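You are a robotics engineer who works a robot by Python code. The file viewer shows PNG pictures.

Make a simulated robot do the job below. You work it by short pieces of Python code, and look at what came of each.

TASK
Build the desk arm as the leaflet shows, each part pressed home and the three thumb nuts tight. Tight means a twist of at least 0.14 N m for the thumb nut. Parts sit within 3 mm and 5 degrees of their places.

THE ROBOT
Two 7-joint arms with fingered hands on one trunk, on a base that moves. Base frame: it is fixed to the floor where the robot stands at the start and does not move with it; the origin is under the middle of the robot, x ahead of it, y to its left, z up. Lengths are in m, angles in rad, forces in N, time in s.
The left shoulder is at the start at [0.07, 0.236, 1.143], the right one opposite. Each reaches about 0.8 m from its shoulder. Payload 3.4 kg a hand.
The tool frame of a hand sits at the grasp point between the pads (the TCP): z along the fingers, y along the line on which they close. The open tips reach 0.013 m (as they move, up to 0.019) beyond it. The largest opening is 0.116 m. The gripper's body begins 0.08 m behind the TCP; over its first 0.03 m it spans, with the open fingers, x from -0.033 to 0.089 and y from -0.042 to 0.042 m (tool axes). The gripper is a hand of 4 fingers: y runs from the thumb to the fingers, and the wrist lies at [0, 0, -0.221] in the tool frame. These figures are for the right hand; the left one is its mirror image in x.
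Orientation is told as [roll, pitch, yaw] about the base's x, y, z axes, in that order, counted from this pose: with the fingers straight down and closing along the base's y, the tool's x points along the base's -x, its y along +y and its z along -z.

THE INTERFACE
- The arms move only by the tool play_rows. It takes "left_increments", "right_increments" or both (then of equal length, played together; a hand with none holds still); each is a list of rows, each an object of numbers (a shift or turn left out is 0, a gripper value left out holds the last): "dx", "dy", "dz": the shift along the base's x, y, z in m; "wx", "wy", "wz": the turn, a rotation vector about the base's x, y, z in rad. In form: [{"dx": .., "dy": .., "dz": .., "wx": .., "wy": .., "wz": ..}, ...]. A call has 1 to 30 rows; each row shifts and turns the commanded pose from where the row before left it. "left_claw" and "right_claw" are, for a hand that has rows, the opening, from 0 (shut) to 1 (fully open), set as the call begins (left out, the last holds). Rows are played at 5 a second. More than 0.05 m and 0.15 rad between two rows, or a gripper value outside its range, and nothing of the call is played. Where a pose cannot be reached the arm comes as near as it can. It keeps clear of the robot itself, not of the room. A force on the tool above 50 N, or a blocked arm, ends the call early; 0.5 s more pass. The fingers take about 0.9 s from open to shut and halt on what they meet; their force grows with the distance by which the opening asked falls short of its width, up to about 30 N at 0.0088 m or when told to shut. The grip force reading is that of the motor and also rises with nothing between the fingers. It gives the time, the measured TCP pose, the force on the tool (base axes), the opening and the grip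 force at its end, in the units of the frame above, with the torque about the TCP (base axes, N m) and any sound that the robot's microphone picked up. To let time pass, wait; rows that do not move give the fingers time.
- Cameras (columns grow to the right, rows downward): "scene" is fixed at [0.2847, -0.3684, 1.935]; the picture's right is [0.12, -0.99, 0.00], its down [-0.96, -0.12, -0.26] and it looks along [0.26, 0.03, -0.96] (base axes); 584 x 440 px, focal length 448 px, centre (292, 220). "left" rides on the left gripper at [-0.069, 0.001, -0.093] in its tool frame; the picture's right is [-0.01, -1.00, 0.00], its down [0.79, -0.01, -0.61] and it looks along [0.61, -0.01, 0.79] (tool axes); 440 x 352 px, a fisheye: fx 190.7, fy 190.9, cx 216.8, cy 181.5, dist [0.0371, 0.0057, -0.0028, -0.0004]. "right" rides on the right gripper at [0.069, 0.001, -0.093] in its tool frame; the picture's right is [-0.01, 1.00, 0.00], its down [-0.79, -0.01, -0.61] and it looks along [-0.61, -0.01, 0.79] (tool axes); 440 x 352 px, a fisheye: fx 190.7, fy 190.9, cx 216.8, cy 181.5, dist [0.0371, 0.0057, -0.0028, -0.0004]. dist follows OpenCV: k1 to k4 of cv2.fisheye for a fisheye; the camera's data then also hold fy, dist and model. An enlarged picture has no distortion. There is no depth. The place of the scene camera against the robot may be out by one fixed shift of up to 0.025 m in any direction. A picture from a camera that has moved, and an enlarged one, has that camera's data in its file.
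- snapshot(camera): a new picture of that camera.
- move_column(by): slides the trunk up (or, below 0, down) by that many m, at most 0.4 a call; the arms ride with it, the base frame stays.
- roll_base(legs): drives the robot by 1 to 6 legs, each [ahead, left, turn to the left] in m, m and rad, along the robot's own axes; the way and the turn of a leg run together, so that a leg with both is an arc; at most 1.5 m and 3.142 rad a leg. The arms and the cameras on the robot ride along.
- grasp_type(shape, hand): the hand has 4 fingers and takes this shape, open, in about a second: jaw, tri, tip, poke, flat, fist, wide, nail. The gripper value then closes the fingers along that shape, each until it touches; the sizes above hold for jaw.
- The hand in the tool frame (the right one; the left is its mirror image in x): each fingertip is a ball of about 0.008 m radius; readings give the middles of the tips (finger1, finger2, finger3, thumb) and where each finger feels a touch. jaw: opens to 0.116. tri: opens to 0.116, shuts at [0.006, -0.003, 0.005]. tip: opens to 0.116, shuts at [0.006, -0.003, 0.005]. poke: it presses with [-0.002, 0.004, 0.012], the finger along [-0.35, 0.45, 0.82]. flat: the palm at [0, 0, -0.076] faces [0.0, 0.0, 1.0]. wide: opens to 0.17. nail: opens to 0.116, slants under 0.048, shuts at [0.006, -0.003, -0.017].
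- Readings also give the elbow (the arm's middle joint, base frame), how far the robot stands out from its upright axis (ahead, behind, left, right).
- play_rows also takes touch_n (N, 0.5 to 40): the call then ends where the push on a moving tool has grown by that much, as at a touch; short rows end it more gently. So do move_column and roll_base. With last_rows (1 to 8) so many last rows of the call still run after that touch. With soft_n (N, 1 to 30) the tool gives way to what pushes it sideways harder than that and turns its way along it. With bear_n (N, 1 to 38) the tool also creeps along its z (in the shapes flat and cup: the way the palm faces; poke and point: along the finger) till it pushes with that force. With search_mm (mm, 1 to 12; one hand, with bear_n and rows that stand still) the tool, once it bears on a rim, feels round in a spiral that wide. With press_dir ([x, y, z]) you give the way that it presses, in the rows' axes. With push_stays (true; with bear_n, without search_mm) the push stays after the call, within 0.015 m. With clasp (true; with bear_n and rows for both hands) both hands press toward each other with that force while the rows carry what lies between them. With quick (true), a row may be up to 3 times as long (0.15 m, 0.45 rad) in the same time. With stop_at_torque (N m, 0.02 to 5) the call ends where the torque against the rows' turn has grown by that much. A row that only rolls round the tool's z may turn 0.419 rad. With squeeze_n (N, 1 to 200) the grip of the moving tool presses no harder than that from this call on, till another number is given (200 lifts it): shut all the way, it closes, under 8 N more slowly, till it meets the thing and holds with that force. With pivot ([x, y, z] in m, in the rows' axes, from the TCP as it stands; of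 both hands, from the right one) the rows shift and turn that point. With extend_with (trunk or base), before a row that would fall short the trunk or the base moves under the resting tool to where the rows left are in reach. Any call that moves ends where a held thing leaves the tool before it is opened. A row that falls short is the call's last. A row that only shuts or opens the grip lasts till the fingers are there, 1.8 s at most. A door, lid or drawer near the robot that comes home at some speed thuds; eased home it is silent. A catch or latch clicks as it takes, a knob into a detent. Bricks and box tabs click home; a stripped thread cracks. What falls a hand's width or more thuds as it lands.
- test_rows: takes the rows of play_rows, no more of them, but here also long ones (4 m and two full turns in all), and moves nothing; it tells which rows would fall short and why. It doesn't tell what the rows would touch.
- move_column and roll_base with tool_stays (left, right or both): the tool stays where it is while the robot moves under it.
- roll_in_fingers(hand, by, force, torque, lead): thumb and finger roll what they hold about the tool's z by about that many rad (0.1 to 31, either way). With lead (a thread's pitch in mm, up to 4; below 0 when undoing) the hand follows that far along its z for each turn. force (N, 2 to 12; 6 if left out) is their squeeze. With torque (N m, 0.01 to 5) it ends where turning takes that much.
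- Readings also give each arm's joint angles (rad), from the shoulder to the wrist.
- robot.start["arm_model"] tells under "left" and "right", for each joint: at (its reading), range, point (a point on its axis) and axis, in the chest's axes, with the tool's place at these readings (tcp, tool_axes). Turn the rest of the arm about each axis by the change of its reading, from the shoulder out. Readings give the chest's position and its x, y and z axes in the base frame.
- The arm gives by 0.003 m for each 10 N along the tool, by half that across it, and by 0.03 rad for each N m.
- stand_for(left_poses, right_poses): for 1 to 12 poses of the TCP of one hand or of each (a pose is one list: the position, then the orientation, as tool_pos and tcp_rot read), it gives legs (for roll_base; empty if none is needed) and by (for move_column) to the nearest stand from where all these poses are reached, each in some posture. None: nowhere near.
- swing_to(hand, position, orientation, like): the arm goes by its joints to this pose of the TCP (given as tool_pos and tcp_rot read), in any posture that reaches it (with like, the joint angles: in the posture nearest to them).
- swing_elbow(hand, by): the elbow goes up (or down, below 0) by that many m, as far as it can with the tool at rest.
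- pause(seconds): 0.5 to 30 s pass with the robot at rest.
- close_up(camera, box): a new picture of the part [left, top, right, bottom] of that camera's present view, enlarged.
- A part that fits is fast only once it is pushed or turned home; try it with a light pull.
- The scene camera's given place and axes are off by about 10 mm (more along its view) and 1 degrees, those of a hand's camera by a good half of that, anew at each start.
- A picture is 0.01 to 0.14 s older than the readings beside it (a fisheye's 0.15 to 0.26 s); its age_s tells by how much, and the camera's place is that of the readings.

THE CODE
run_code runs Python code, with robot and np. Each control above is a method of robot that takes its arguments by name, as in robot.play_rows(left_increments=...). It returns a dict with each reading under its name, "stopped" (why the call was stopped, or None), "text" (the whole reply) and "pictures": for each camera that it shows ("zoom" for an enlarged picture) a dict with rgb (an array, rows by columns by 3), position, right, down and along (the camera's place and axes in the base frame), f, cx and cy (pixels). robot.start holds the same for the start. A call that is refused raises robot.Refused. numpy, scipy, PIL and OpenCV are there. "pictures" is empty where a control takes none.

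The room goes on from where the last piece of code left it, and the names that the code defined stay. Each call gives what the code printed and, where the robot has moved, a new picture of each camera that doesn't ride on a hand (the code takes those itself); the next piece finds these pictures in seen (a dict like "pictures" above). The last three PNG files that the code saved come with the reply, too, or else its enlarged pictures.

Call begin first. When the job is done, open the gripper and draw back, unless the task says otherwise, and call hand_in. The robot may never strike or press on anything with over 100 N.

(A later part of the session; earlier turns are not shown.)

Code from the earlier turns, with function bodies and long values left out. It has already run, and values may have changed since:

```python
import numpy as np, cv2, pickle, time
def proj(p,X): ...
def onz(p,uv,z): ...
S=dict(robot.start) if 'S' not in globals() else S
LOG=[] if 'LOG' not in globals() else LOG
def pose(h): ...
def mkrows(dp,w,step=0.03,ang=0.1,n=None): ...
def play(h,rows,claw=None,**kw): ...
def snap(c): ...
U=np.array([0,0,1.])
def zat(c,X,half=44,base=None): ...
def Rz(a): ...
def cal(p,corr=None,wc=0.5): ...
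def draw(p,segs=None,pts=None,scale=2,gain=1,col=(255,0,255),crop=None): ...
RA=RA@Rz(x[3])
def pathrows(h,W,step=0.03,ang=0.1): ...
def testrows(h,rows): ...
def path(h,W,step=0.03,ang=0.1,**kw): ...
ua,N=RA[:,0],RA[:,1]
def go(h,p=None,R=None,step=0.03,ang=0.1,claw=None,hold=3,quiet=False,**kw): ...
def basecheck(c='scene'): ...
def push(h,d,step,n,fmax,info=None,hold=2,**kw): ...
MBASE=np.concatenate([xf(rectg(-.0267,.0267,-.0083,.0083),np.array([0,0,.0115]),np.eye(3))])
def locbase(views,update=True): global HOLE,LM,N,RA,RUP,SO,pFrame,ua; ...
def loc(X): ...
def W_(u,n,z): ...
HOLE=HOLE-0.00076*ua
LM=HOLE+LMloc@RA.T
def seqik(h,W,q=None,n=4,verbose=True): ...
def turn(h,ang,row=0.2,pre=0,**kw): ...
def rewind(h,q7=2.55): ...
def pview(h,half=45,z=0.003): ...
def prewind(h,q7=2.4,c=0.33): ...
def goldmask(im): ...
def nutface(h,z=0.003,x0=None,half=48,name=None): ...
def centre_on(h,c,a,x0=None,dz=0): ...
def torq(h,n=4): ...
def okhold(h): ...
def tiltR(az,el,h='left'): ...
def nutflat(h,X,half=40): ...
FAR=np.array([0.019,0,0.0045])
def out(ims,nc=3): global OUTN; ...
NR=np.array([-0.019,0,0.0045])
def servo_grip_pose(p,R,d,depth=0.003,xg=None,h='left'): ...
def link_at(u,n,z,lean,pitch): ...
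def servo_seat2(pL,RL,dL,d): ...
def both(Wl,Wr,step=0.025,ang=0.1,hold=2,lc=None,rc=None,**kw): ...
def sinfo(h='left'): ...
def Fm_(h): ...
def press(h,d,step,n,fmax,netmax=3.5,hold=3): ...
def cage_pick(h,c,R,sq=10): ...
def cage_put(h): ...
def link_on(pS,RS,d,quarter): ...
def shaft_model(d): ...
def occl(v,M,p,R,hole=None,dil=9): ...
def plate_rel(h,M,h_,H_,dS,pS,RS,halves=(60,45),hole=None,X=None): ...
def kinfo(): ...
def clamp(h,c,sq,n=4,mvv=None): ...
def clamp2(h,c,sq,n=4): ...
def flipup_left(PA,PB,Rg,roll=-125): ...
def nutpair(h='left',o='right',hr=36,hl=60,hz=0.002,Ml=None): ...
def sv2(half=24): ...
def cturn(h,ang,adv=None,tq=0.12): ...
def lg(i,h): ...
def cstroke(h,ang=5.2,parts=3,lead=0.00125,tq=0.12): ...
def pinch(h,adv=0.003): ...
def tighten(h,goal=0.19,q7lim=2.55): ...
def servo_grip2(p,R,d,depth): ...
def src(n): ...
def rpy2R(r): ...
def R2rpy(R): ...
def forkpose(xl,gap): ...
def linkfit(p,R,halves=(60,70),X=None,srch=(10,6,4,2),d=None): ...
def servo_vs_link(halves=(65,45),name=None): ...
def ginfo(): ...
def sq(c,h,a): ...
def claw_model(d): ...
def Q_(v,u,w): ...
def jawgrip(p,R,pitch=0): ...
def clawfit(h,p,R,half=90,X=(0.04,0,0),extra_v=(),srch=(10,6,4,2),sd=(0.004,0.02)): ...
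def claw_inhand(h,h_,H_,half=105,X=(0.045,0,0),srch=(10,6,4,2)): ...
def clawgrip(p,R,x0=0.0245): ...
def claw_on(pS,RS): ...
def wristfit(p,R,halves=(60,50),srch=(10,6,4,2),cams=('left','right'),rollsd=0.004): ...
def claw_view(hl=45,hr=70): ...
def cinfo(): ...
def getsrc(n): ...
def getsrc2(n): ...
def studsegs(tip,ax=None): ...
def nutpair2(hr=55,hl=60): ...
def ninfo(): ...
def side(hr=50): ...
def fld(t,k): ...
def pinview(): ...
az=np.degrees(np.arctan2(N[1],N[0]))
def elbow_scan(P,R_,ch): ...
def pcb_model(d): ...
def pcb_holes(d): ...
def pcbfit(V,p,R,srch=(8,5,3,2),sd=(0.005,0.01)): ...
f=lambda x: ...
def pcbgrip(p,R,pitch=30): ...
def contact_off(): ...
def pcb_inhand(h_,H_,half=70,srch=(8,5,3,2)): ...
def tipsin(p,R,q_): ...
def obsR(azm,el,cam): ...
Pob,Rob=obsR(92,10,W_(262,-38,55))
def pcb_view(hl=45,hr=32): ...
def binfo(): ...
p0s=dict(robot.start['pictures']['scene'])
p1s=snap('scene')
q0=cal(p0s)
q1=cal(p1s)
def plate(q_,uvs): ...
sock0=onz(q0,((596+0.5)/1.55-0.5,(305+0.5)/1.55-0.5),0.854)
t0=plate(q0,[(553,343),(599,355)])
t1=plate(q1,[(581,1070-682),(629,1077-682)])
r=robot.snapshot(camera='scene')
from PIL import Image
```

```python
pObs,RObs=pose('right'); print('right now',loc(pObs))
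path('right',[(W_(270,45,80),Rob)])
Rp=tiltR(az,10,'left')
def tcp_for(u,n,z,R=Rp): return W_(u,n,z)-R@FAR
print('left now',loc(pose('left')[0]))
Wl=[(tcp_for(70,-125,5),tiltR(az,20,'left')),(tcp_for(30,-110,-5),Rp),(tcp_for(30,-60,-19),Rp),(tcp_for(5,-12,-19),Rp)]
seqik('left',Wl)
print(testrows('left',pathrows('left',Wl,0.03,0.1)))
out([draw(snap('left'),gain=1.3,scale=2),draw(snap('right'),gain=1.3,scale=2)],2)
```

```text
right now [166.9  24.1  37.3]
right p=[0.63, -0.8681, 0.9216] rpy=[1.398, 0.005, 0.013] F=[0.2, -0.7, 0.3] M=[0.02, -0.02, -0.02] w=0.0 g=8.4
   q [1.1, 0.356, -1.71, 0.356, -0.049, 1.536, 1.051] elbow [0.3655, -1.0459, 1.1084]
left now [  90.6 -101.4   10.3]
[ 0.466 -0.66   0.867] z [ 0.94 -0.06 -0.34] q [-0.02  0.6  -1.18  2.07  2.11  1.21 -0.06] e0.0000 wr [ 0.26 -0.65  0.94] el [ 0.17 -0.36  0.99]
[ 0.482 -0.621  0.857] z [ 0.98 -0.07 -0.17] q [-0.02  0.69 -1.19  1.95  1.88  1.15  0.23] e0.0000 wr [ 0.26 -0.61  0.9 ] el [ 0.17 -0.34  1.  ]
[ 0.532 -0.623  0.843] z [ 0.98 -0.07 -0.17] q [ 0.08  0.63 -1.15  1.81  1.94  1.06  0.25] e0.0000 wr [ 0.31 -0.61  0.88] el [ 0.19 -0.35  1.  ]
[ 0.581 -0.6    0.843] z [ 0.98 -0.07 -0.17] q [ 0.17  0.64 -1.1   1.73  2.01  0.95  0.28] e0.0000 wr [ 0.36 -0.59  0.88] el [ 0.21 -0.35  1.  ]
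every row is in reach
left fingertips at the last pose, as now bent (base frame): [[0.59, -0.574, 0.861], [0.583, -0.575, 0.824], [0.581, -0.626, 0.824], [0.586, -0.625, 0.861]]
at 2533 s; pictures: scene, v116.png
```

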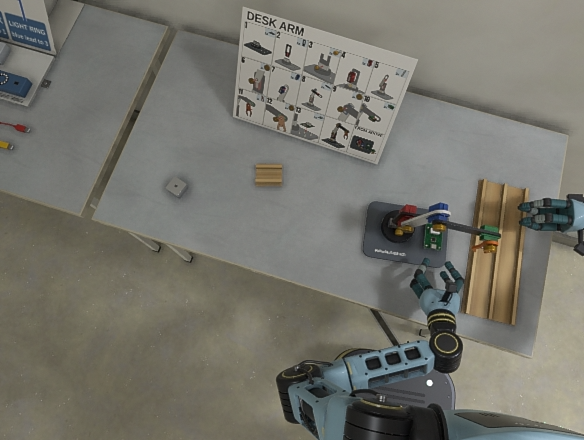

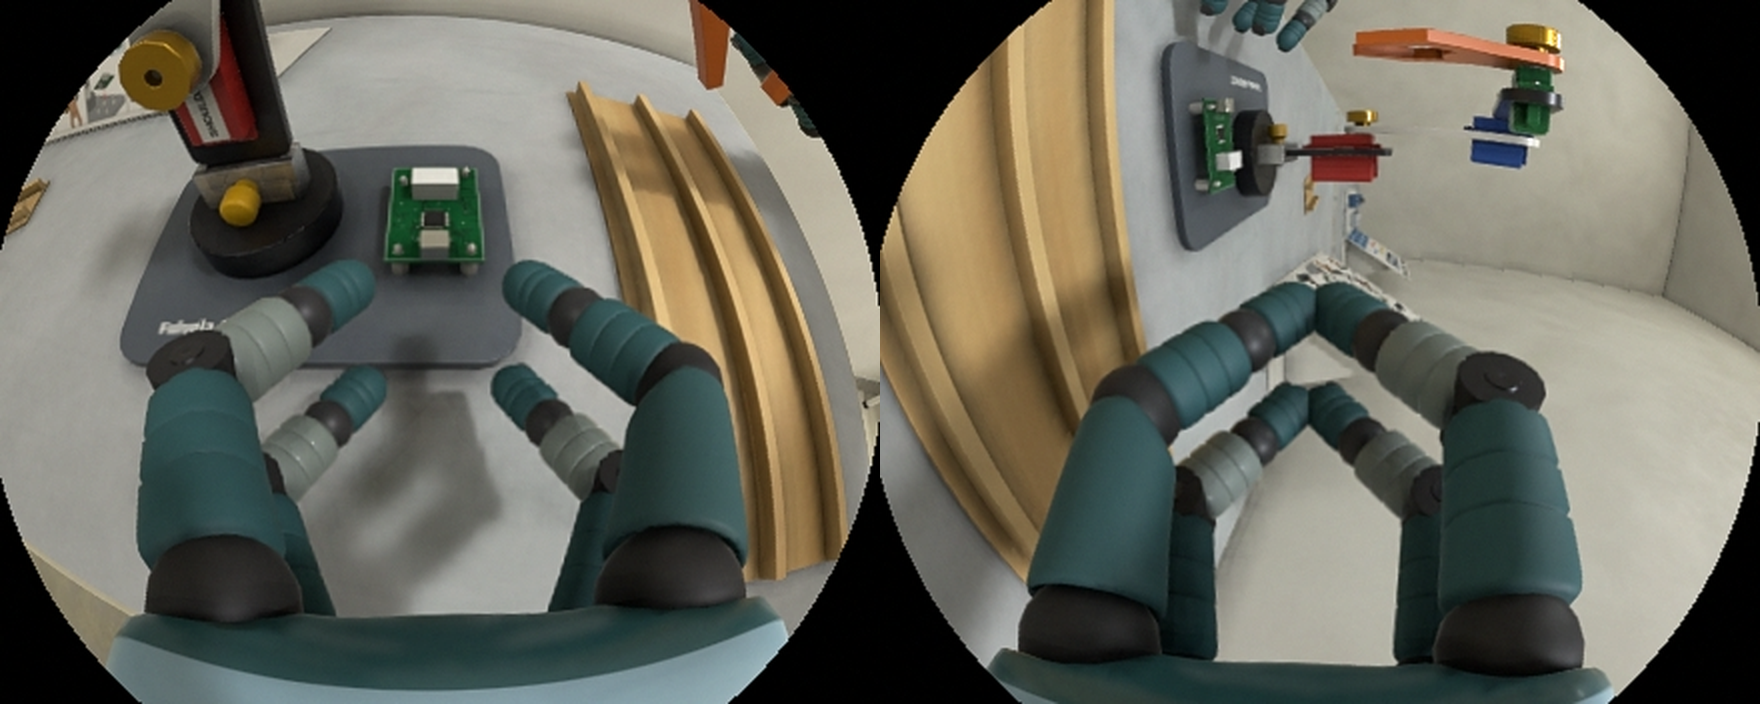

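```python
play('left',[{}]*3,0.0)
path('left',Wl[:2])
go('left',tcp_for(30,-62,-19),Rp,step=0.008,touch_n=3)
def farloc(): 
    p,R=pose('left'); return loc(p+R@FAR)
print(farloc())
out([draw(snap('left'),gain=1.3,scale=2),draw(zat('right',W_(10,-40,-10),40),gain=1.5),draw(zat('scene',W_(20,-30,0),60),gain=1.3)],3)
```

```text
left p=[0.4824, -0.6211, 0.8562] rpy=[-0.01, -1.4, -0.058] F=[-0.1, -0.7, 0.2] M=[0.0, 0.01, -0.02] w=0.0002 g=8.1
   q [-0.012, 0.702, -1.197, 1.951, 1.871, 1.157, 0.237] elbow [0.1701, -0.3398, 1.0049]
left at [0.5303, -0.6218, 0.8431] err [ 0.1 -0.9 -0.3] [0.1 0.1 0. ] F [0.21, -0.08, -0.04] w 0.0002
[ 29.2 -62.1 -18.7]
at 2540 s; pictures: scene, v117.png
```

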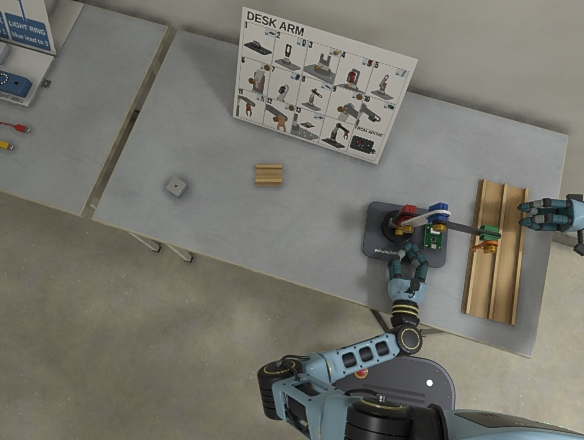

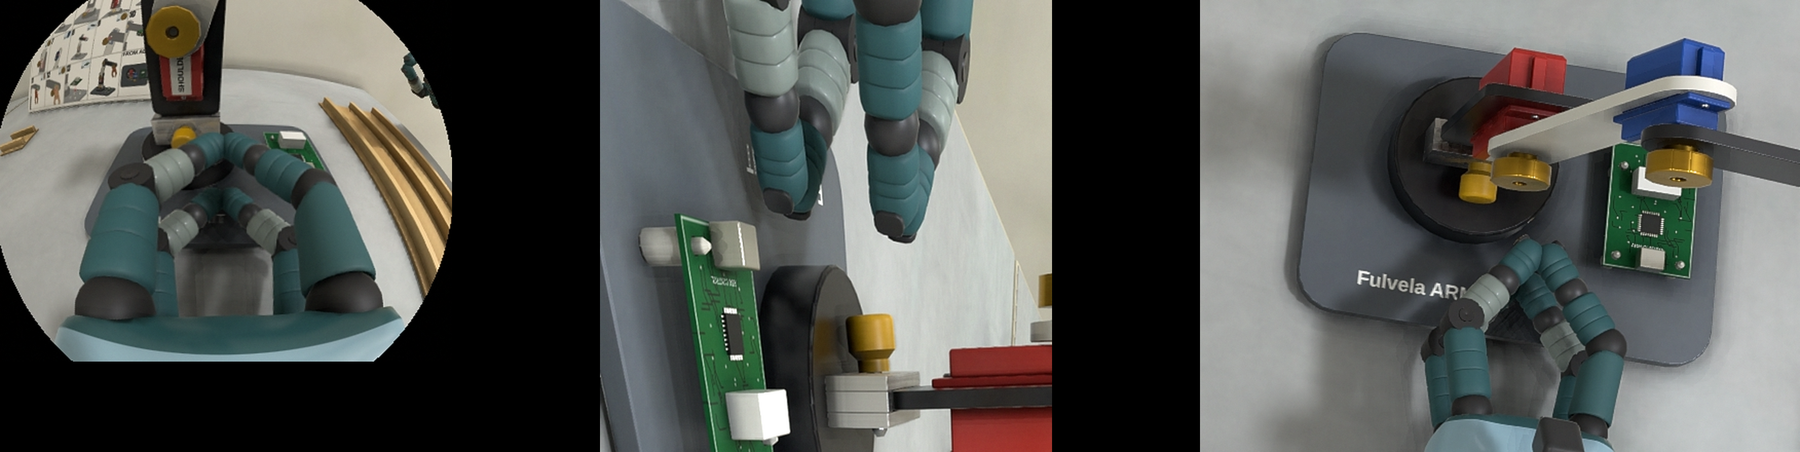

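```python
go('left',tcp_for(33,-51,-19.5),Rp,step=0.004,touch_n=3)
dpush=RA@np.array([-0.61,0.79,0]); dpush/=np.linalg.norm(dpush)
HOLE_before=HOLE.copy(); RA_before=RA.copy()
r=push('left',dpush,0.0015,12,16,info=farloc)
print(S['left_joint angles'])
out([draw(snap('left'),gain=1.3,scale=2),draw(zat('right',W_(10,-30,-10),40),gain=1.5),draw(zat('scene',W_(20,-30,0),60),gain=1.3)],3)
```

```text
left at [0.5398, -0.6244, 0.8425] err [ 1.4 -1.8 -0.2] [-0.4  0.  -0.2] F [0.6, -0.06, -0.03] w 0.0002
   0 [ 30.4 -50.5 -19.7] F [-0.3  0.1 -0.2] M [0.01, 0.01, 0.02]
   1 [ 29.6 -49.6 -20.4] F [-0.1  0.1 -0.1] M [0.01, -0.01, -0.01]
   2 [ 28.9 -49.  -19.4] F [-0.3  0.1 -0.2] M [-0.01, 0.0, -0.01]
   3 [ 26.5 -46.9 -19. ] F [ 0.2 -0.   0.2] M [-0.01, -0.04, 0.0]
   4 [ 26.5 -46.5 -20.2] F [-0.1  0.1  0. ] M [0.02, 0.02, 0.01]
   5 [ 25.6 -46.7 -20.9] F [ 1.  -1.2  0. ] M [-0.02, 0.01, -0.02]
   6 [ 25.7 -45.4 -19.8] F [ 1.9 -3.2 -0.8] M [-0.01, 0.07, -0.01]
   7 [ 25.3 -45.2 -19.8] F [ 2.  -4.9 -0.7] M [-0.01, 0.14, 0.02]
   8 [ 23.4 -44.4 -19.7] F [ 2.8 -6.2 -1.1] M [0.02, 0.1, 0.01]
   9 [ 22.9 -44.1 -19.8] F [ 1.9 -7.3 -0.7] M [-0.03, 0.08, -0.01]
   10 [ 23.2 -42.7 -20.1] F [ 2. -8. -0.] M [-0.02, 0.14, 0.03]
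   11 [ 21.7 -42.4 -21.4] F [ 2.3 -7.8 -0.3] M [-0.06, 0.14, 0.03]
[0.103, 0.637, -1.119, 1.782, 1.969, 1.011, 0.255]
at 2554 s; pictures: scene, v118.png
```

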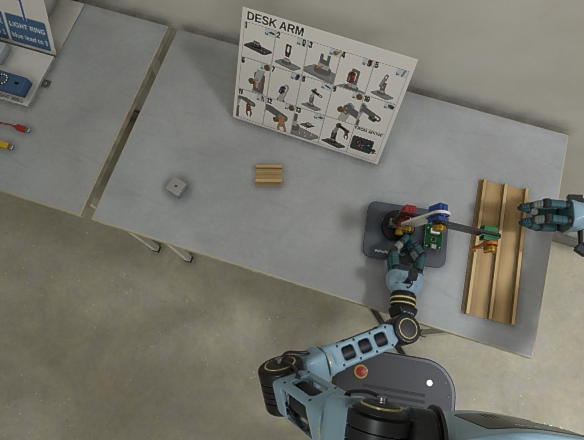

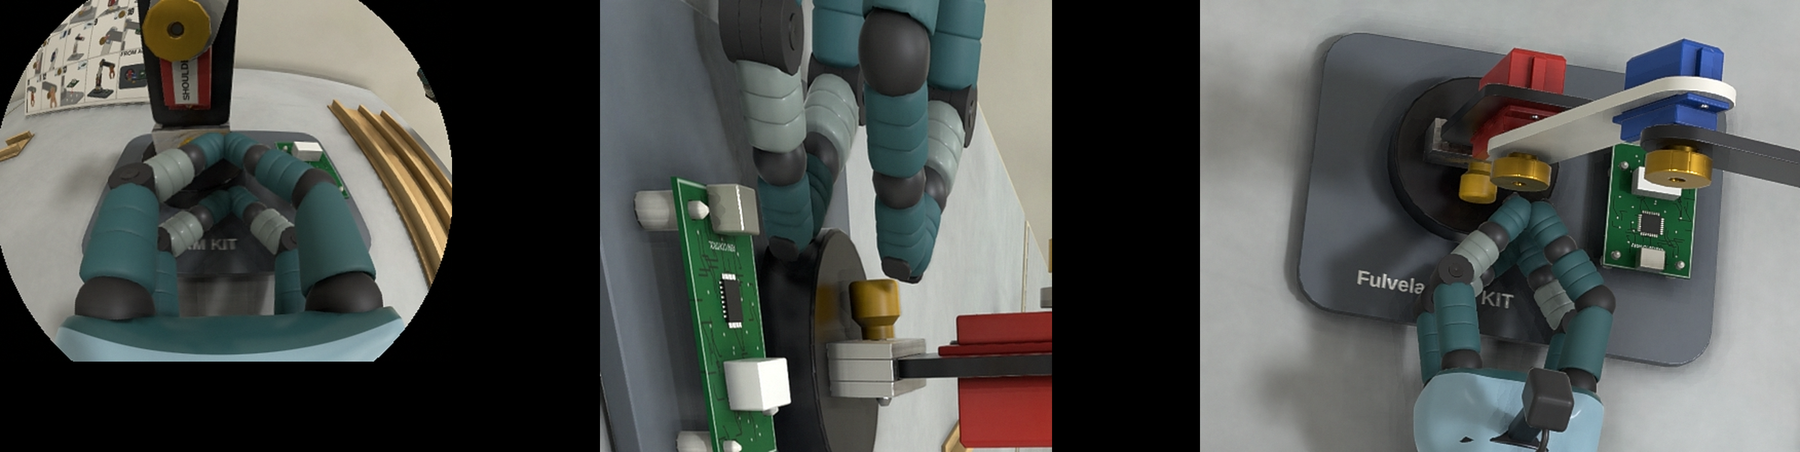

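```python
go('left',tcp_for(24,-54,-19.5),Rp,step=0.003)
go('left',tcp_for(40,-50,-19.5),Rp,step=0.004,touch_n=3)
d2=RA@np.array([-0.45,0.89,0]); d2/=np.linalg.norm(d2)
r=push('left',d2,0.0015,16,16,info=farloc)
out([draw(snap('left'),gain=1.3,scale=2),draw(zat('right',W_(10,-30,-10),40),gain=1.5),draw(zat('scene',W_(20,-30,0),60),gain=1.3)],3)
```

```text
left at [0.5435, -0.6151, 0.8447] err [-4.9 -2.  -2.4] [ 0.1  0.2 -0.1] F [-0.12, 0.01, -0.04] w 0.0002
left at [0.541, -0.6339, 0.8426] err [ 0.9  0.7 -0.3] [ 0.1  0.3 -0. ] F [-0.11, -0.22, -0.42] w 0.0002
   0 [ 39.9 -48.2 -19. ] F [-0.4  0.   0.2] M [0.0, 0.01, -0.02]
   1 [ 38.8 -47.7 -18.1] F [-0.1  0.3  0.1] M [0.0, -0.01, 0.0]
   2 [ 38.7 -46.4 -20.2] F [0.  0.4 0.2] M [-0.03, 0.03, -0.01]
   3 [ 36.3 -45.1 -19.6] F [ 0.  -0.3 -0.3] M [-0.03, -0.02, -0.04]
   4 [ 36.1 -42.6 -19.4] F [-0.1  0.3  0.2] M [0.04, -0.01, -0.03]
   5 [ 36.3 -41.8 -19.6] F [ 0.2  0.  -0. ] M [0.02, -0.02, 0.0]
   6 [ 36.7 -40.7 -20.1] F [0.  0.1 0.2] M [0.0, -0.01, -0.02]
   7 [ 34.9 -38.9 -19.4] F [-0.2  0.2  0. ] M [0.02, 0.05, -0.01]
   8 [ 33.9 -39.  -20.7] F [ 0.2 -0.2 -0.3] M [-0.03, 0.02, -0.02]
   9 [ 33.3 -36.9 -21.7] F [ 0.1  0.2 -0.2] M [-0.07, 0.03, 0.05]
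   10 [ 32.9 -36.8 -21.6] F [ 0.7 -1.4 -0.1] M [-0.04, -0.01, -0.01]
   11 [ 32.1 -35.  -20. ] F [ 2.2 -3.6 -0.4] M [-0.04, 0.07, -0.01]
   12 [ 32.  -34.9 -20. ] F [ 2.5 -5.8 -0.9] M [-0.06, 0.12, 0.03]
   13 [ 31.8 -34.6 -20. ] F [ 1.6 -7.6 -0.6] M [-0.03, 0.13, 0.05]
   14 [ 32.  -34.2 -20. ] F [ 1.9 -8.7 -1. ] M [-0.02, 0.12, 0.05]
   15 [ 31.4 -33.2 -19.8] F [ 2.7 -9.7  0.5] M [-0.03, 0.15, 0.01]
at 2571 s; pictures: scene, v119.png
```

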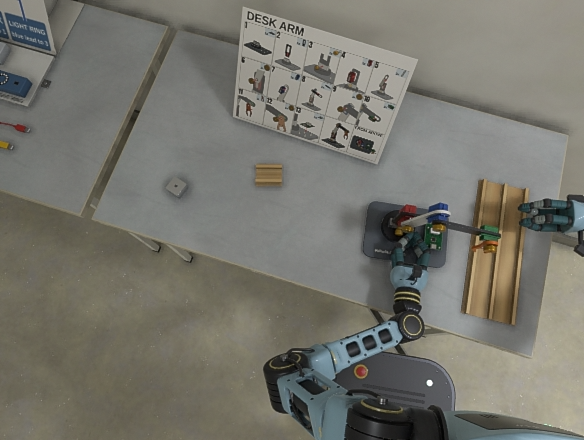

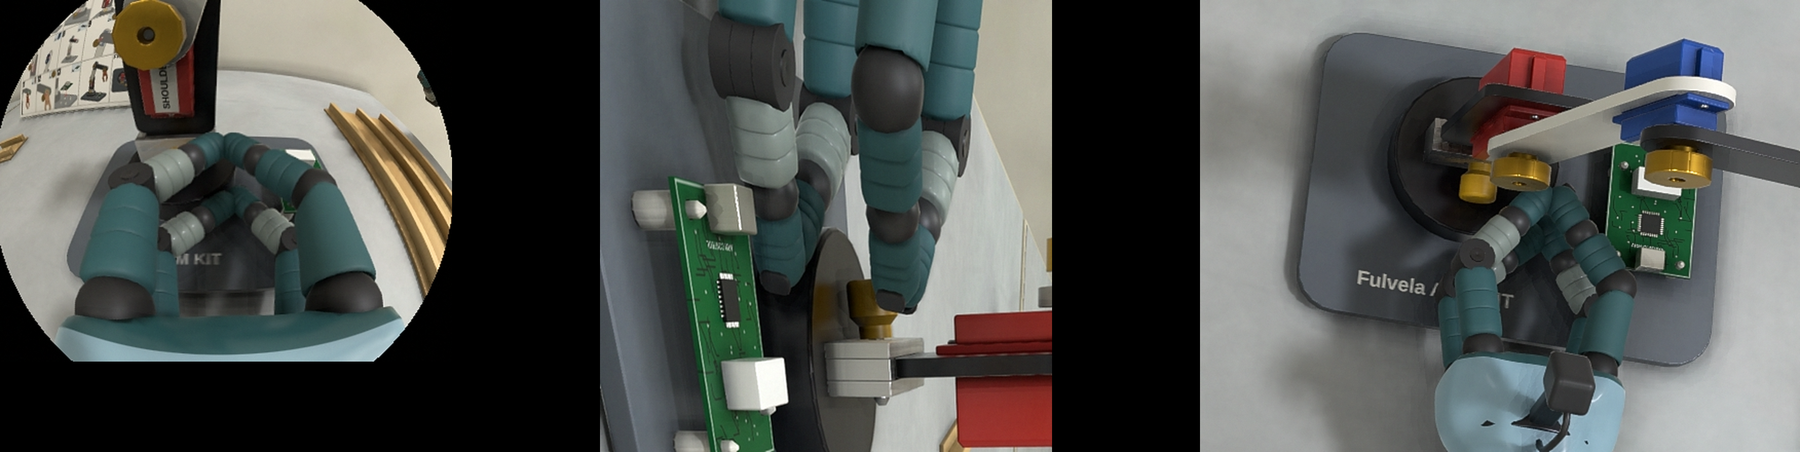

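```python
d3=RA@np.array([-0.68,0.73,0]); d3/=np.linalg.norm(d3)
r=push('left',d3,0.0015,10,18,info=farloc)
basecheck()
out([draw(snap('left'),gain=1.3,scale=2),draw(zat('right',W_(10,-30,-10),40),gain=1.5),draw(zat('scene',W_(20,-30,0),60),gain=1.3)],3)
```

```text
0 [ 31.1 -33.  -19.8] F [  3.2 -10.2  -0.6] M [-0.05, 0.13, 0.03]
   1 [ 29.2 -32.3 -20.5] F [  3.9 -11.3  -1.2] M [-0.02, 0.16, 0.07]
   2 [ 28.  -32.7 -20.9] F [  4.3 -12.6  -1.2] M [-0.06, 0.2, 0.06]
   3 [ 28.2 -32.3 -19.7] F [  5.  -14.5  -0.5] M [-0.05, 0.22, 0.03]
   4 [ 27.3 -29.6 -20.9] F [  5.3 -13.3  -0.6] M [-0.09, 0.22, 0.04]
   5 [ 27.3 -28.4 -21.3] F [  5.6 -13.6  -0.8] M [-0.08, 0.19, 0.01]
   6 [ 26.1 -28.6 -20.5] F [  7.2 -14.4  -0.4] M [-0.06, 0.24, 0.01]
   7 [ 25.9 -25.4 -19.6] F [  6.3 -12.4  -0. ] M [-0.06, 0.17, 0.01]
   8 [ 22.9 -24.3 -20.4] F [  6.8 -12.9  -0.3] M [-0.07, 0.2, -0.02]
   9 [ 23.7 -24.3 -19.2] F [  7.1 -12.8  -0.3] M [-0.14, 0.15, -0.01]
base shift [array([-4.5,  6.3]), None, None]
at 2580 s; pictures: scene, v120.png
```

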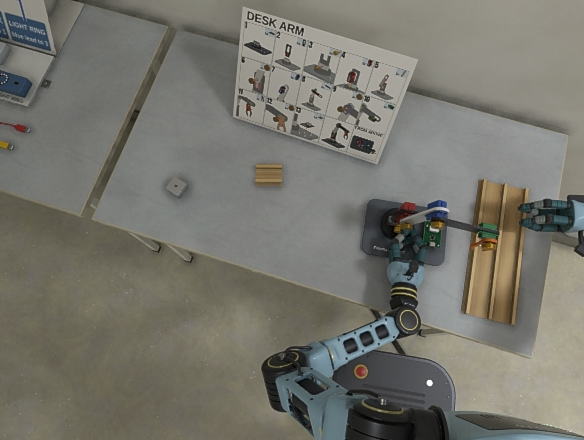

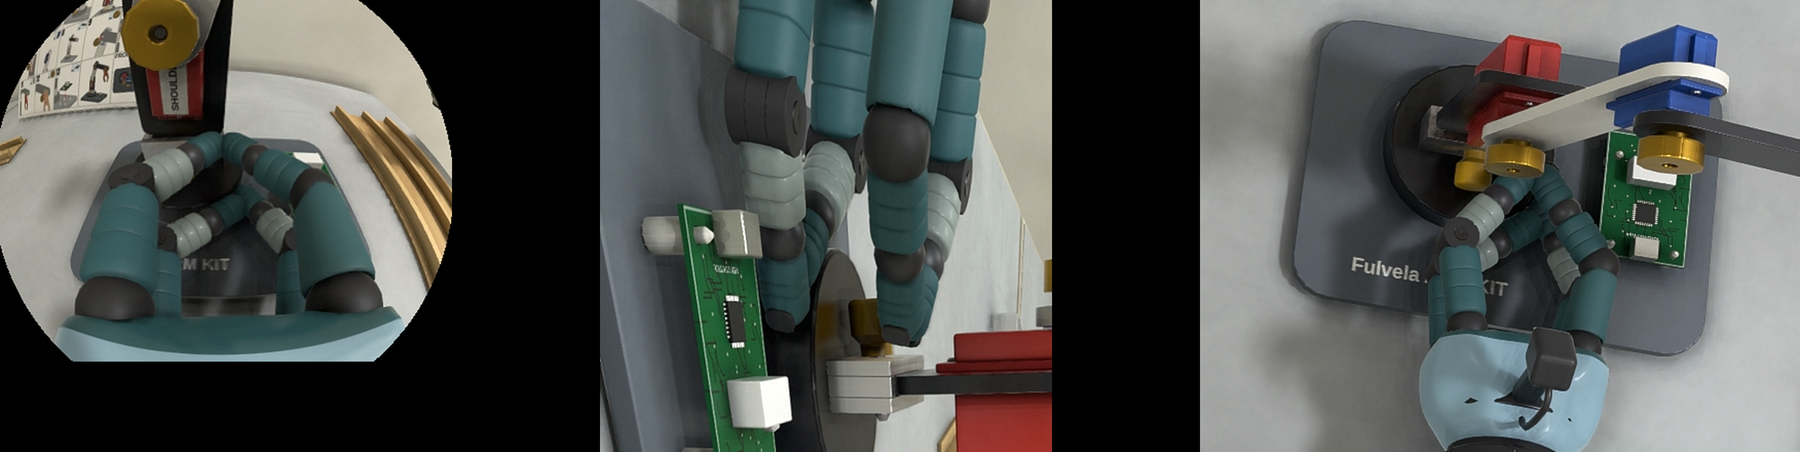

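```python
d4=RA@np.array([-0.6,0.8,0]); d4/=np.linalg.norm(d4)
r=push('left',d4,0.002,6,19,info=farloc)
print({k:v for k,v in S.items() if k.startswith('left') and ('touch' in k or 'tip' in k)})
print(r['text'][:1500])
out([draw(snap('left'),gain=1.3,scale=2),draw(zat('right',W_(10,-10,5),30),gain=1.5),draw(zat('scene',W_(10,-20,0),60),gain=1.3)],3)
```

```text
0 [ 22.2 -20.5 -21.3] F [  7.1 -13.2   0.2] M [-0.09, 0.25, -0.01]
   1 [ 21.3 -21.2 -19.4] F [  7.9 -13.7  -0.1] M [-0.12, 0.19, -0.04]
   2 [ 19.7 -18.7 -19.9] F [  8.  -12.6  -0.2] M [-0.1, 0.17, -0.04]
   3 [ 18.4 -17.1 -19.6] F [  8.2 -13.2  -0. ] M [-0.07, 0.19, -0.06]
   4 [ 17.9 -15.2 -21. ] F [  7.4 -12.4  -0.3] M [-0.12, 0.19, -0.01]
   5 [ 15.9 -12.7 -20.6] F [  7.6 -12.8  -0.5] M [-0.07, 0.2, -0.04]
{'left_fingertips': [[-0.0184, 0.0078, 0.0058], [0.0185, -0.0059, -0.0028], [0.0195, -0.013, 0.0077], [-0.0193, -0.004, 0.0056]], 'left_touch': [None, [0.0157, -0.0051, 0.0024], None, None]}
time: 2587.5
left_tool_pos: [0.5803, -0.6107, 0.8412]
left_tcp_rot: [-0.033, -1.394, -0.041]
left_wrist_force: [-12.5, -6.9, 1.0]
left_mean force: [-13.13, -6.99, -0.52]
left_moment: [-0.07, 0.2, -0.04]
left_gripper_width: 0.0002
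left_grip_force: 5.1
left_shape: jaw
left_fingertips: [[-0.0184, 0.0078, 0.0058], [0.0185, -0.0059, -0.0028], [0.0195, -0.013, 0.0077], [-0.0193, -0.004, 0.0056]]
left_touch: [-, [0.0157, -0.0051, 0.0024], -, -]
left_joint angles: [0.157, 0.623, -1.091, 1.724, 2.005, 0.948, 0.271]
left_elbow: [0.2104, -0.3566, 0.9997]
right_tool_pos: [0.6278, -0.8684, 0.9218]
right_tcp_rot: [1.398, 0.003, 0.013]
right_wrist_force: [-0.5, 0.1, 0.3]
right_mean force: [-0.11, -0.2, -0.18]
right_moment: [-0.03, 0.01, 0.0]
right_gripper_width: 0.0
right_grip_force: 8.2
right_shape: jaw
right_fingertips: [[0.0192, 0.0087, 0.0039], [-0.0184, 0.0065, 0.0053], [-0.019, -0.005, 0.0041], [0.0196, -0.0033, 0.0047]]
right_joint angles: [1.101, 0.365, -1.712, 0.374, -0.049, 1.527, 1.052]
right_elbow: [0.3678, -1.0465, 1.1056]
left joints allow a turn about the tool's z of: [3.491, -2.967]
trunk travel left (down, up): [-0.739, 0.201]
robot x, y, heading: [0.0741, -0.7264, -0.045]
stands out: [0.621, 0.263, 0.448, 0.388]
chest position: [0.0749, -0.7285, 1.2314]
chest axes: [[0.9991, -0.0421, -0.0003], [0.0421, 0.9991, 0.0014], [0.0003, -0.0014, 1.0]]
at 2588 s; pictures: scene, v121.png
```

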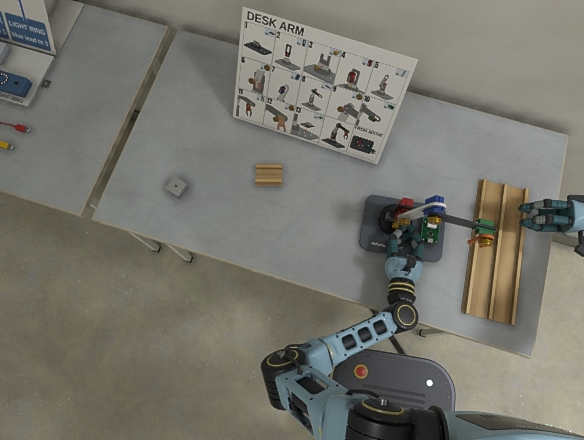

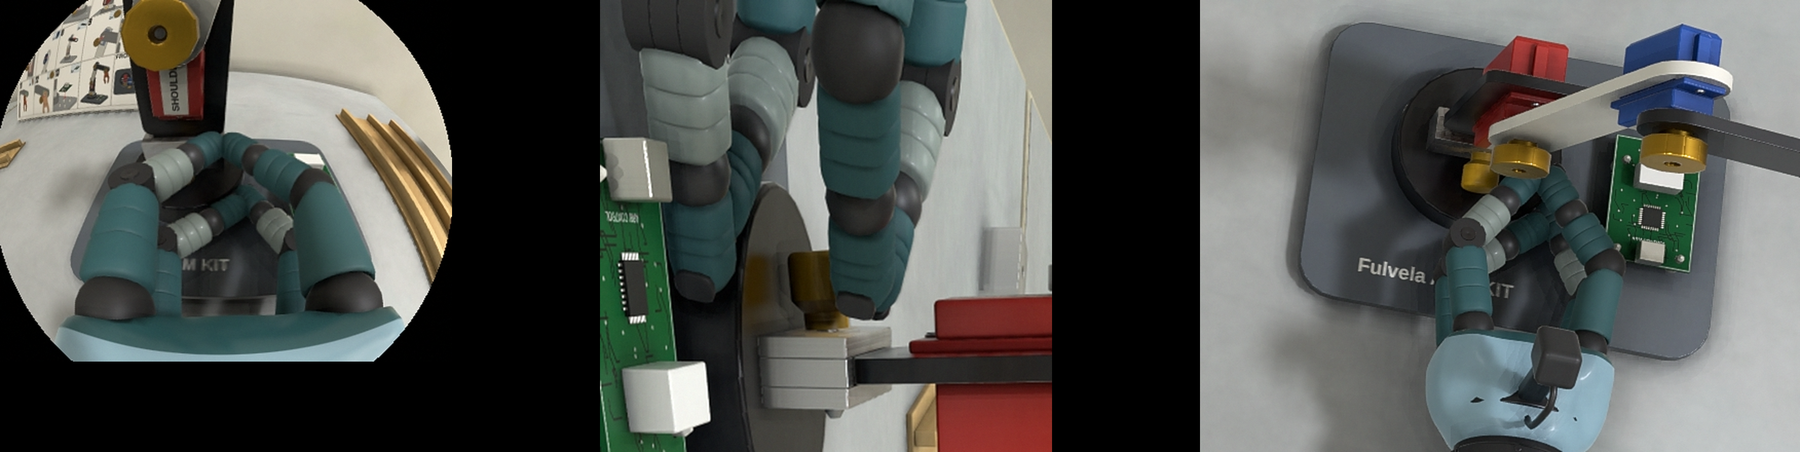

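```python
d5=RA@np.array([-0.66,0.75,0]); d5/=np.linalg.norm(d5)
r=push('left',d5,0.002,9,19,info=farloc)
print(S['left_touch'])
# ease off
db=RA@np.array([0.5,-0.87,0])
play('left',mkrows(db*0.014,[0,0,0],n=10)+[{}]*2)
play('left',mkrows(-N*0.06+U*0.012,[0,0,0],n=8)+[{}]*2)
print(farloc(),S['left_mean force'])
out([draw(snap('left'),gain=1.3,scale=2),draw(zat('right',W_(-24,20,0),20),gain=1.5),draw(zat('scene',W_(0,0,0),60),gain=1.3)],3)
```

```text
0 [ 15.1 -11.8 -20.5] F [  6.8 -12.5  -0.4] M [-0.11, 0.18, -0.05]
   1 [ 13.9  -9.9 -20.3] F [  8.  -12.3  -0.4] M [-0.07, 0.18, -0.07]
   2 [ 12.8  -8.5 -21.2] F [  8.1 -11.7  -0.9] M [-0.1, 0.18, 0.0]
   3 [ 12.3  -8.2 -21.3] F [  9.  -13.6   1.7] M [-0.13, 0.24, -0.03]
   4 [ 11.2  -7.4 -19. ] F [  9.2 -12.2  -0.1] M [-0.12, 0.2, -0.03]
   5 [  7.3  -3.8 -19.4] F [  9.  -12.2  -0.6] M [-0.13, 0.17, -0.03]
   6 [  7.   -3.7 -19.5] F [ 10.1 -11.9   1.2] M [-0.16, 0.19, -0.05]
   7 [  6.5  -2.4 -19.6] F [  9.  -13.7   1.8] M [-0.13, 0.22, -0.07]
   8 [  5.1   2.1 -21.7] F [  8.3 -12.7   0.4] M [-0.14, 0.19, -0.06]
[None, [0.0158, -0.0058, 0.0013], None, None]
[  6.9 -67.   -6.8] [0.29, -0.24, 0.25]
at 2602 s; pictures: scene, v122.png
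```

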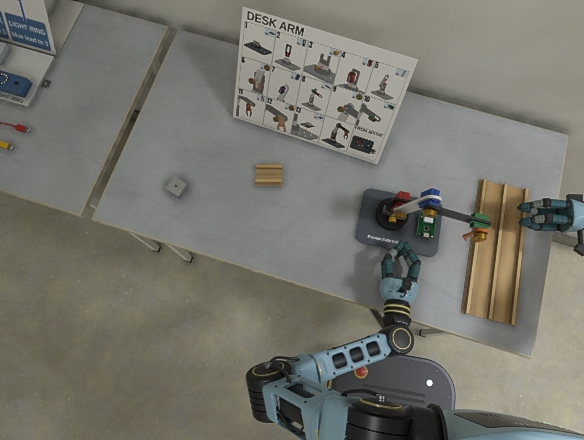

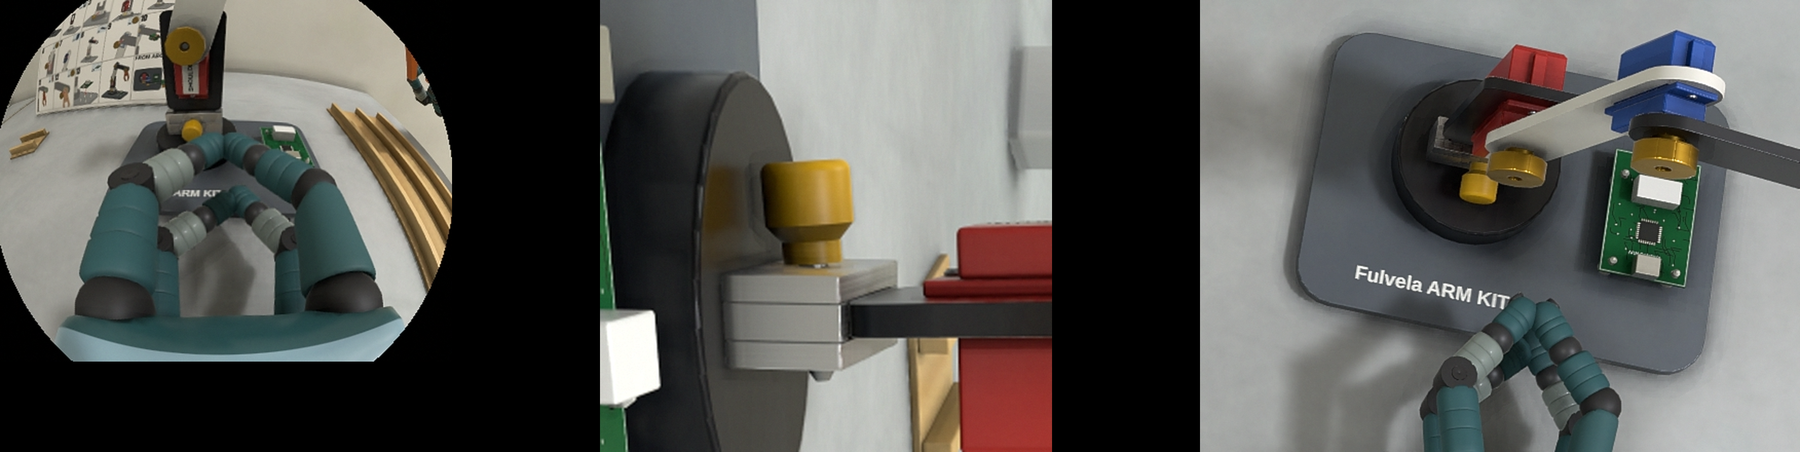

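```python
play('left',mkrows(-N*0.025+U*0.005,[0,0,0],n=4)+[{}]*3)
sh=RA@np.array([-0.020,0.031,0])
LM_before=LM.copy()
HOLE=HOLE+sh; LM=LM+sh
for k in range(2):
    vs=[zat('scene',LM[1],48),zat('left',LM[1],56)]
    locbase(vs)
print('hole',HOLE,'moved',(RA_before.T@(HOLE-HOLE_before)*1000).round(1),'turn',np.degrees(np.arctan2(N[1],N[0]))-az)
az=np.degrees(np.arctan2(N[1],N[0]))
out([draw(vs[0],gain=1.3),draw(vs[1],gain=1.3),pinview()],3)
```

```text
[[-2.9  1.2 -2.9 -0.1 -2.8 -1.5]
 [ nan  nan  nan  nan -2.  -1.4]]
turn deg -2.629618199853862 shift [-2.8832 -0.123 ]
[[-0.1  0.   0.   0.   0.1  0. ]
 [ nan  nan  nan  nan  1.   0.1]]
turn deg -0.021115604815334636 shift [0.0128 0.0468]
hole [ 0.6261 -0.5773  0.8423] moved [-19.7  30.4   0. ] turn -2.6507338046691955
at 2604 s; pictures: scene, v123.png
```

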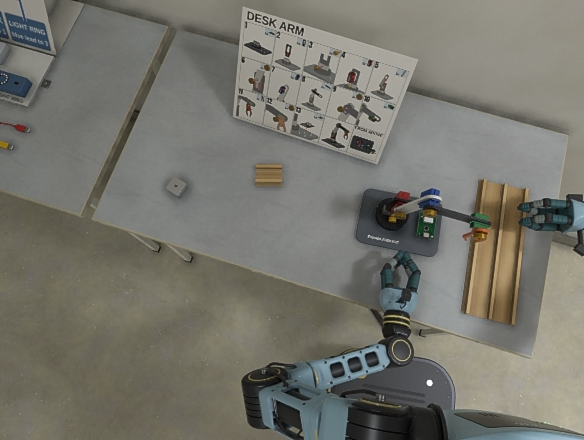

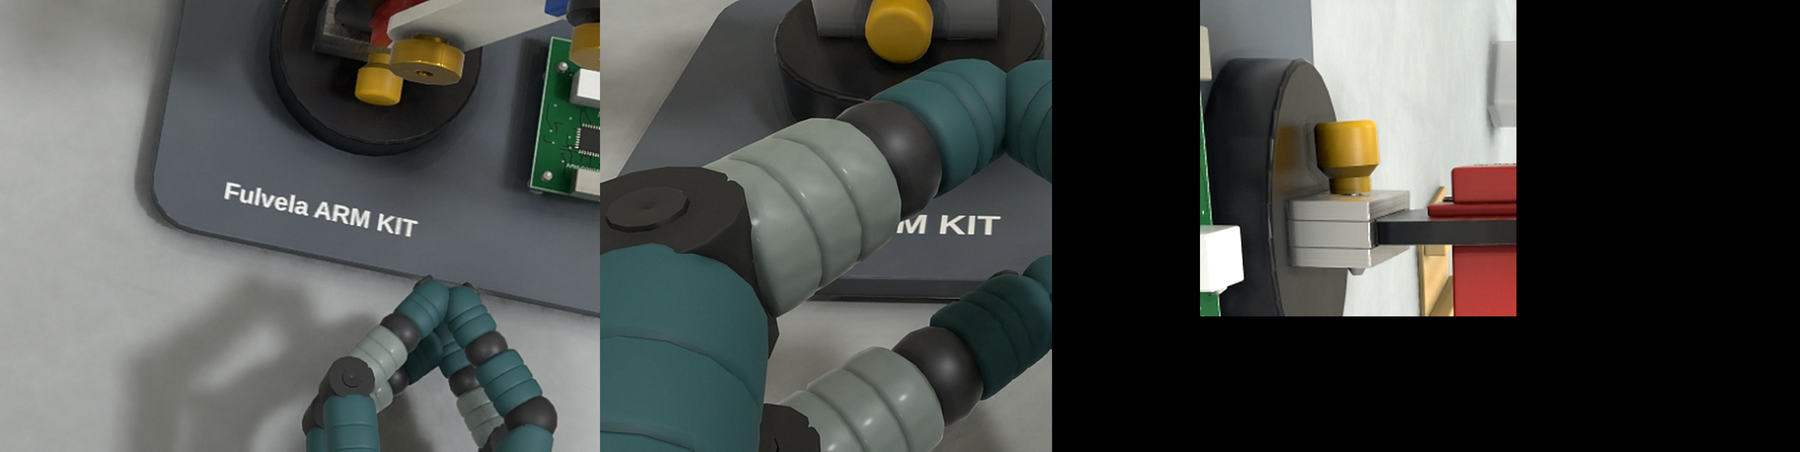

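```python
p0s=robot.start['pictures']['scene']; pn=snap('scene')
def crop(im,b,s=8): return np.array(Image.fromarray(im[b[1]:b[3],b[0]:b[2]]).resize(((b[2]-b[0])*s,(b[3]-b[1])*s),Image.BICUBIC))
b=[335,160,450,265]
A=crop(p0s['rgb'],b,7); B=crop(pn['rgb'],b,7)
import cv2
def outline(H,R_):
    pts=[H+R_@np.array([u,n,-31.6])/1000 for u,n in [(-85,-88),(131,-88),(131,57),(-85,57)]]
    q=cal(pn)
    return np.array([(np.array(proj(q,X))-b[:2]+0.5)*7 for X in pts]).astype(np.int32)
Hs=HOLE_before+RA_before@np.array([-0.049,0.062,0]); Rs=RA_before@Rz(np.radians(-7))
A=np.ascontiguousarray(A); B=np.ascontiguousarray(B)
for im in (A,B):
    cv2.polylines(im,[outline(Hs,Rs)],True,(0,255,0),1); cv2.polylines(im,[outline(HOLE,RA)],True,(255,255,0),1); cv2.polylines(im,[outline(HOLE_before,RA_before)],True,(255,0,0),1)
for nm,c in [('turret',[0,0,0]),('centre',[0.023,-0.015,0])]:
    c=np.array(c); print(nm,'to start',np.linalg.norm(Hs+Rs@c-HOLE-RA@c)*1000,'to before',np.linalg.norm(HOLE_before+RA_before@c-HOLE-RA@c)*1000)
out([A,B],2)
```

```text
turret to start 43.07031317279115 to before 36.245127686896986
centre to start 42.78491191181423 to before 35.7764479927691
at 2604 s; pictures: v124.png
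```

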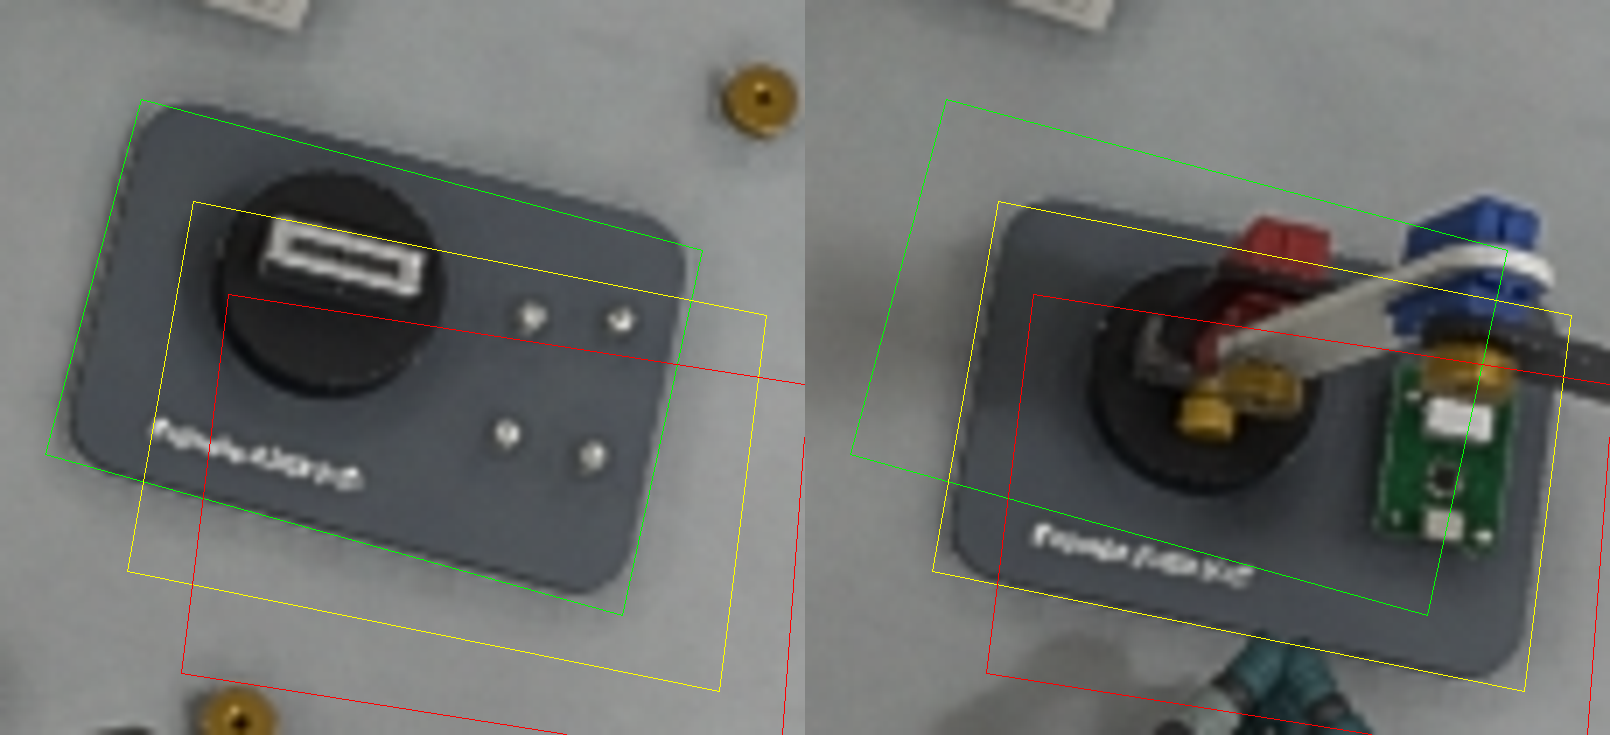

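```python
Rn=Rz(np.radians(-2.65))@RObs
path('right',[(W_(250,35,55),Rn),(W_(180,24,40),Rn)],step=0.015)
Rpin=tiltR(az,7,'left')
go('left',W_(1,-85,20),Rpin,step=0.01)
go('left',W_(1,-52,18),Rpin,step=0.005,touch_n=3)
print(farloc())
out([draw(snap('left'),gain=1.3,scale=2),pinview(),draw(zat('right',W_(0,-30,0),30),gain=1.5)],3)
```

```text
right p=[0.6332, -0.7604, 0.8839] rpy=[1.393, 0.0, -0.04] F=[0.4, 0.3, -0.2] M=[-0.03, 0.01, -0.01] w=0.0 g=8.3
   q [1.03, 0.187, -1.672, 0.387, -0.056, 1.279, 1.026] elbow [0.3665, -0.9975, 1.0884]
left at [0.5408, -0.5702, 0.8616] err [ 0.5 -0.3  0.7] [-0.  -0.3  0.1] F [-0.08, 0.09, -0.28] w 0.0002
left at [0.5746, -0.5724, 0.8602] err [-0.4 -1.1  0.1] [-0.1  0.3 -0. ] F [0.2, 0.17, 0.03] w 0.0002
[ -0.1 -49.5  -1.5]
at 2611 s; pictures: scene, v125.png
```

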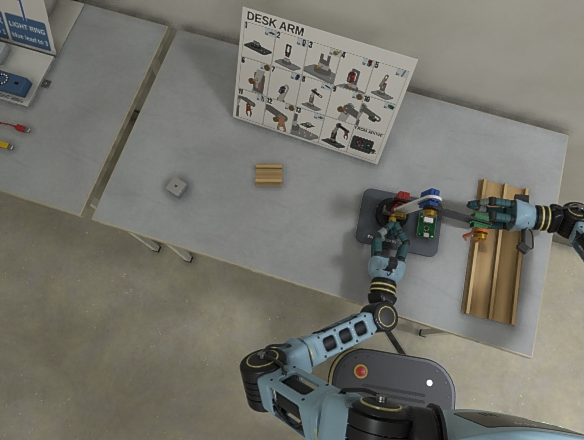

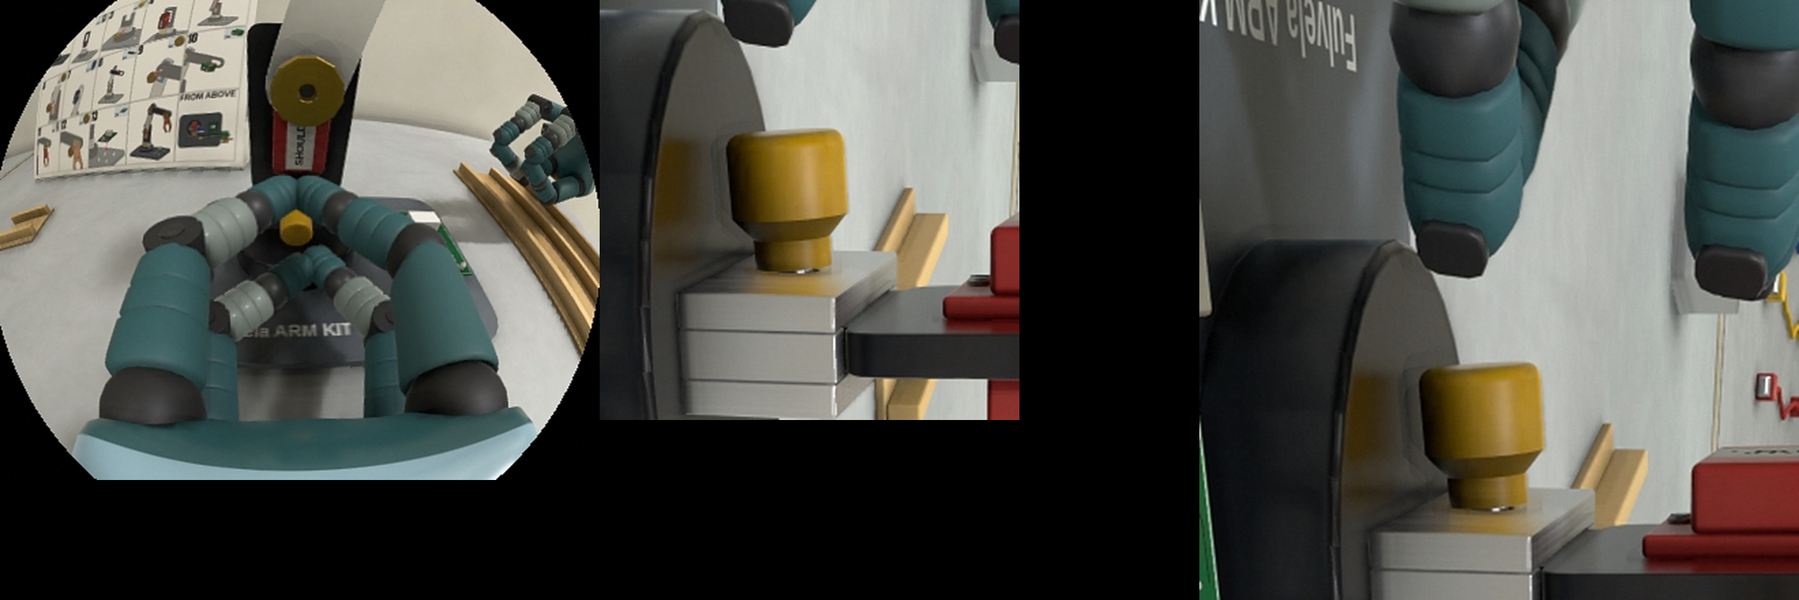

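```python
go('left',W_(0,-43,18.5),Rpin,step=0.003,touch_n=3)
r=push('left',N,0.001,12,6,info=farloc)
ims=[pinview()]
play('left',mkrows(-N*0.008,[0,0,0],n=8)+[{}]*2)
play('left',mkrows(-N*0.02,[0,0,0],n=5)+[{}]*2)
ims+=[pinview(),draw(zat('left',W_(0,-20,0),40),gain=1.3)]
print(farloc(),S['left_mean force'])
out(ims,3)
```

```text
left at [0.5835, -0.574, 0.8608] err [-0.3  0.7 -0. ] [ 0.  -0.3 -0. ] F [0.17, -0.03, 0.21] w 0.0002
   0 [  1.1 -40.1  -2. ] F [-0.2 -0.   0.4] M [0.0, -0.02, 0.0]
   1 [  1.  -40.2  -1.5] F [-0.6  0.2  0. ] M [-0.05, -0.03, 0.01]
   2 [  1.4 -39.1  -1.5] F [0.2 0.5 0.3] M [-0.02, -0.02, -0.03]
   3 [ -1.  -37.3   0.2] F [0.3 0.3 0.1] M [0.01, -0.03, 0.01]
   4 [  1.1 -36.7  -2.1] F [ 0.   0.5 -0.1] M [0.03, -0.02, 0.02]
   5 [  0.4 -34.9  -2.3] F [ 0.4 -0.5  0.2] M [-0.03, 0.02, 0.01]
   6 [  0.2 -34.5  -1.9] F [ 0.2 -1.5  0.5] M [0.02, 0.09, -0.01]
   7 [  0.1 -34.6  -1.9] F [ 0.4 -2.1 -0.2] M [0.01, 0.04, -0.04]
   8 [  0.8 -34.   -1. ] F [ 0.6 -3.4  0.2] M [-0.02, 0.06, -0.01]
   9 [  0.8 -33.5  -0.8] F [ 1.1 -5.6  1.1] M [-0.02, 0.13, -0.03]
   10 [  1.6 -32.3  -1.7] F [ 1.  -6.1  1.2] M [0.01, 0.11, -0.09]
[  0.6 -57.3  -1.2] [-0.14, 0.09, 0.06]
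at 2625 s; pictures: scene, v126.png
```

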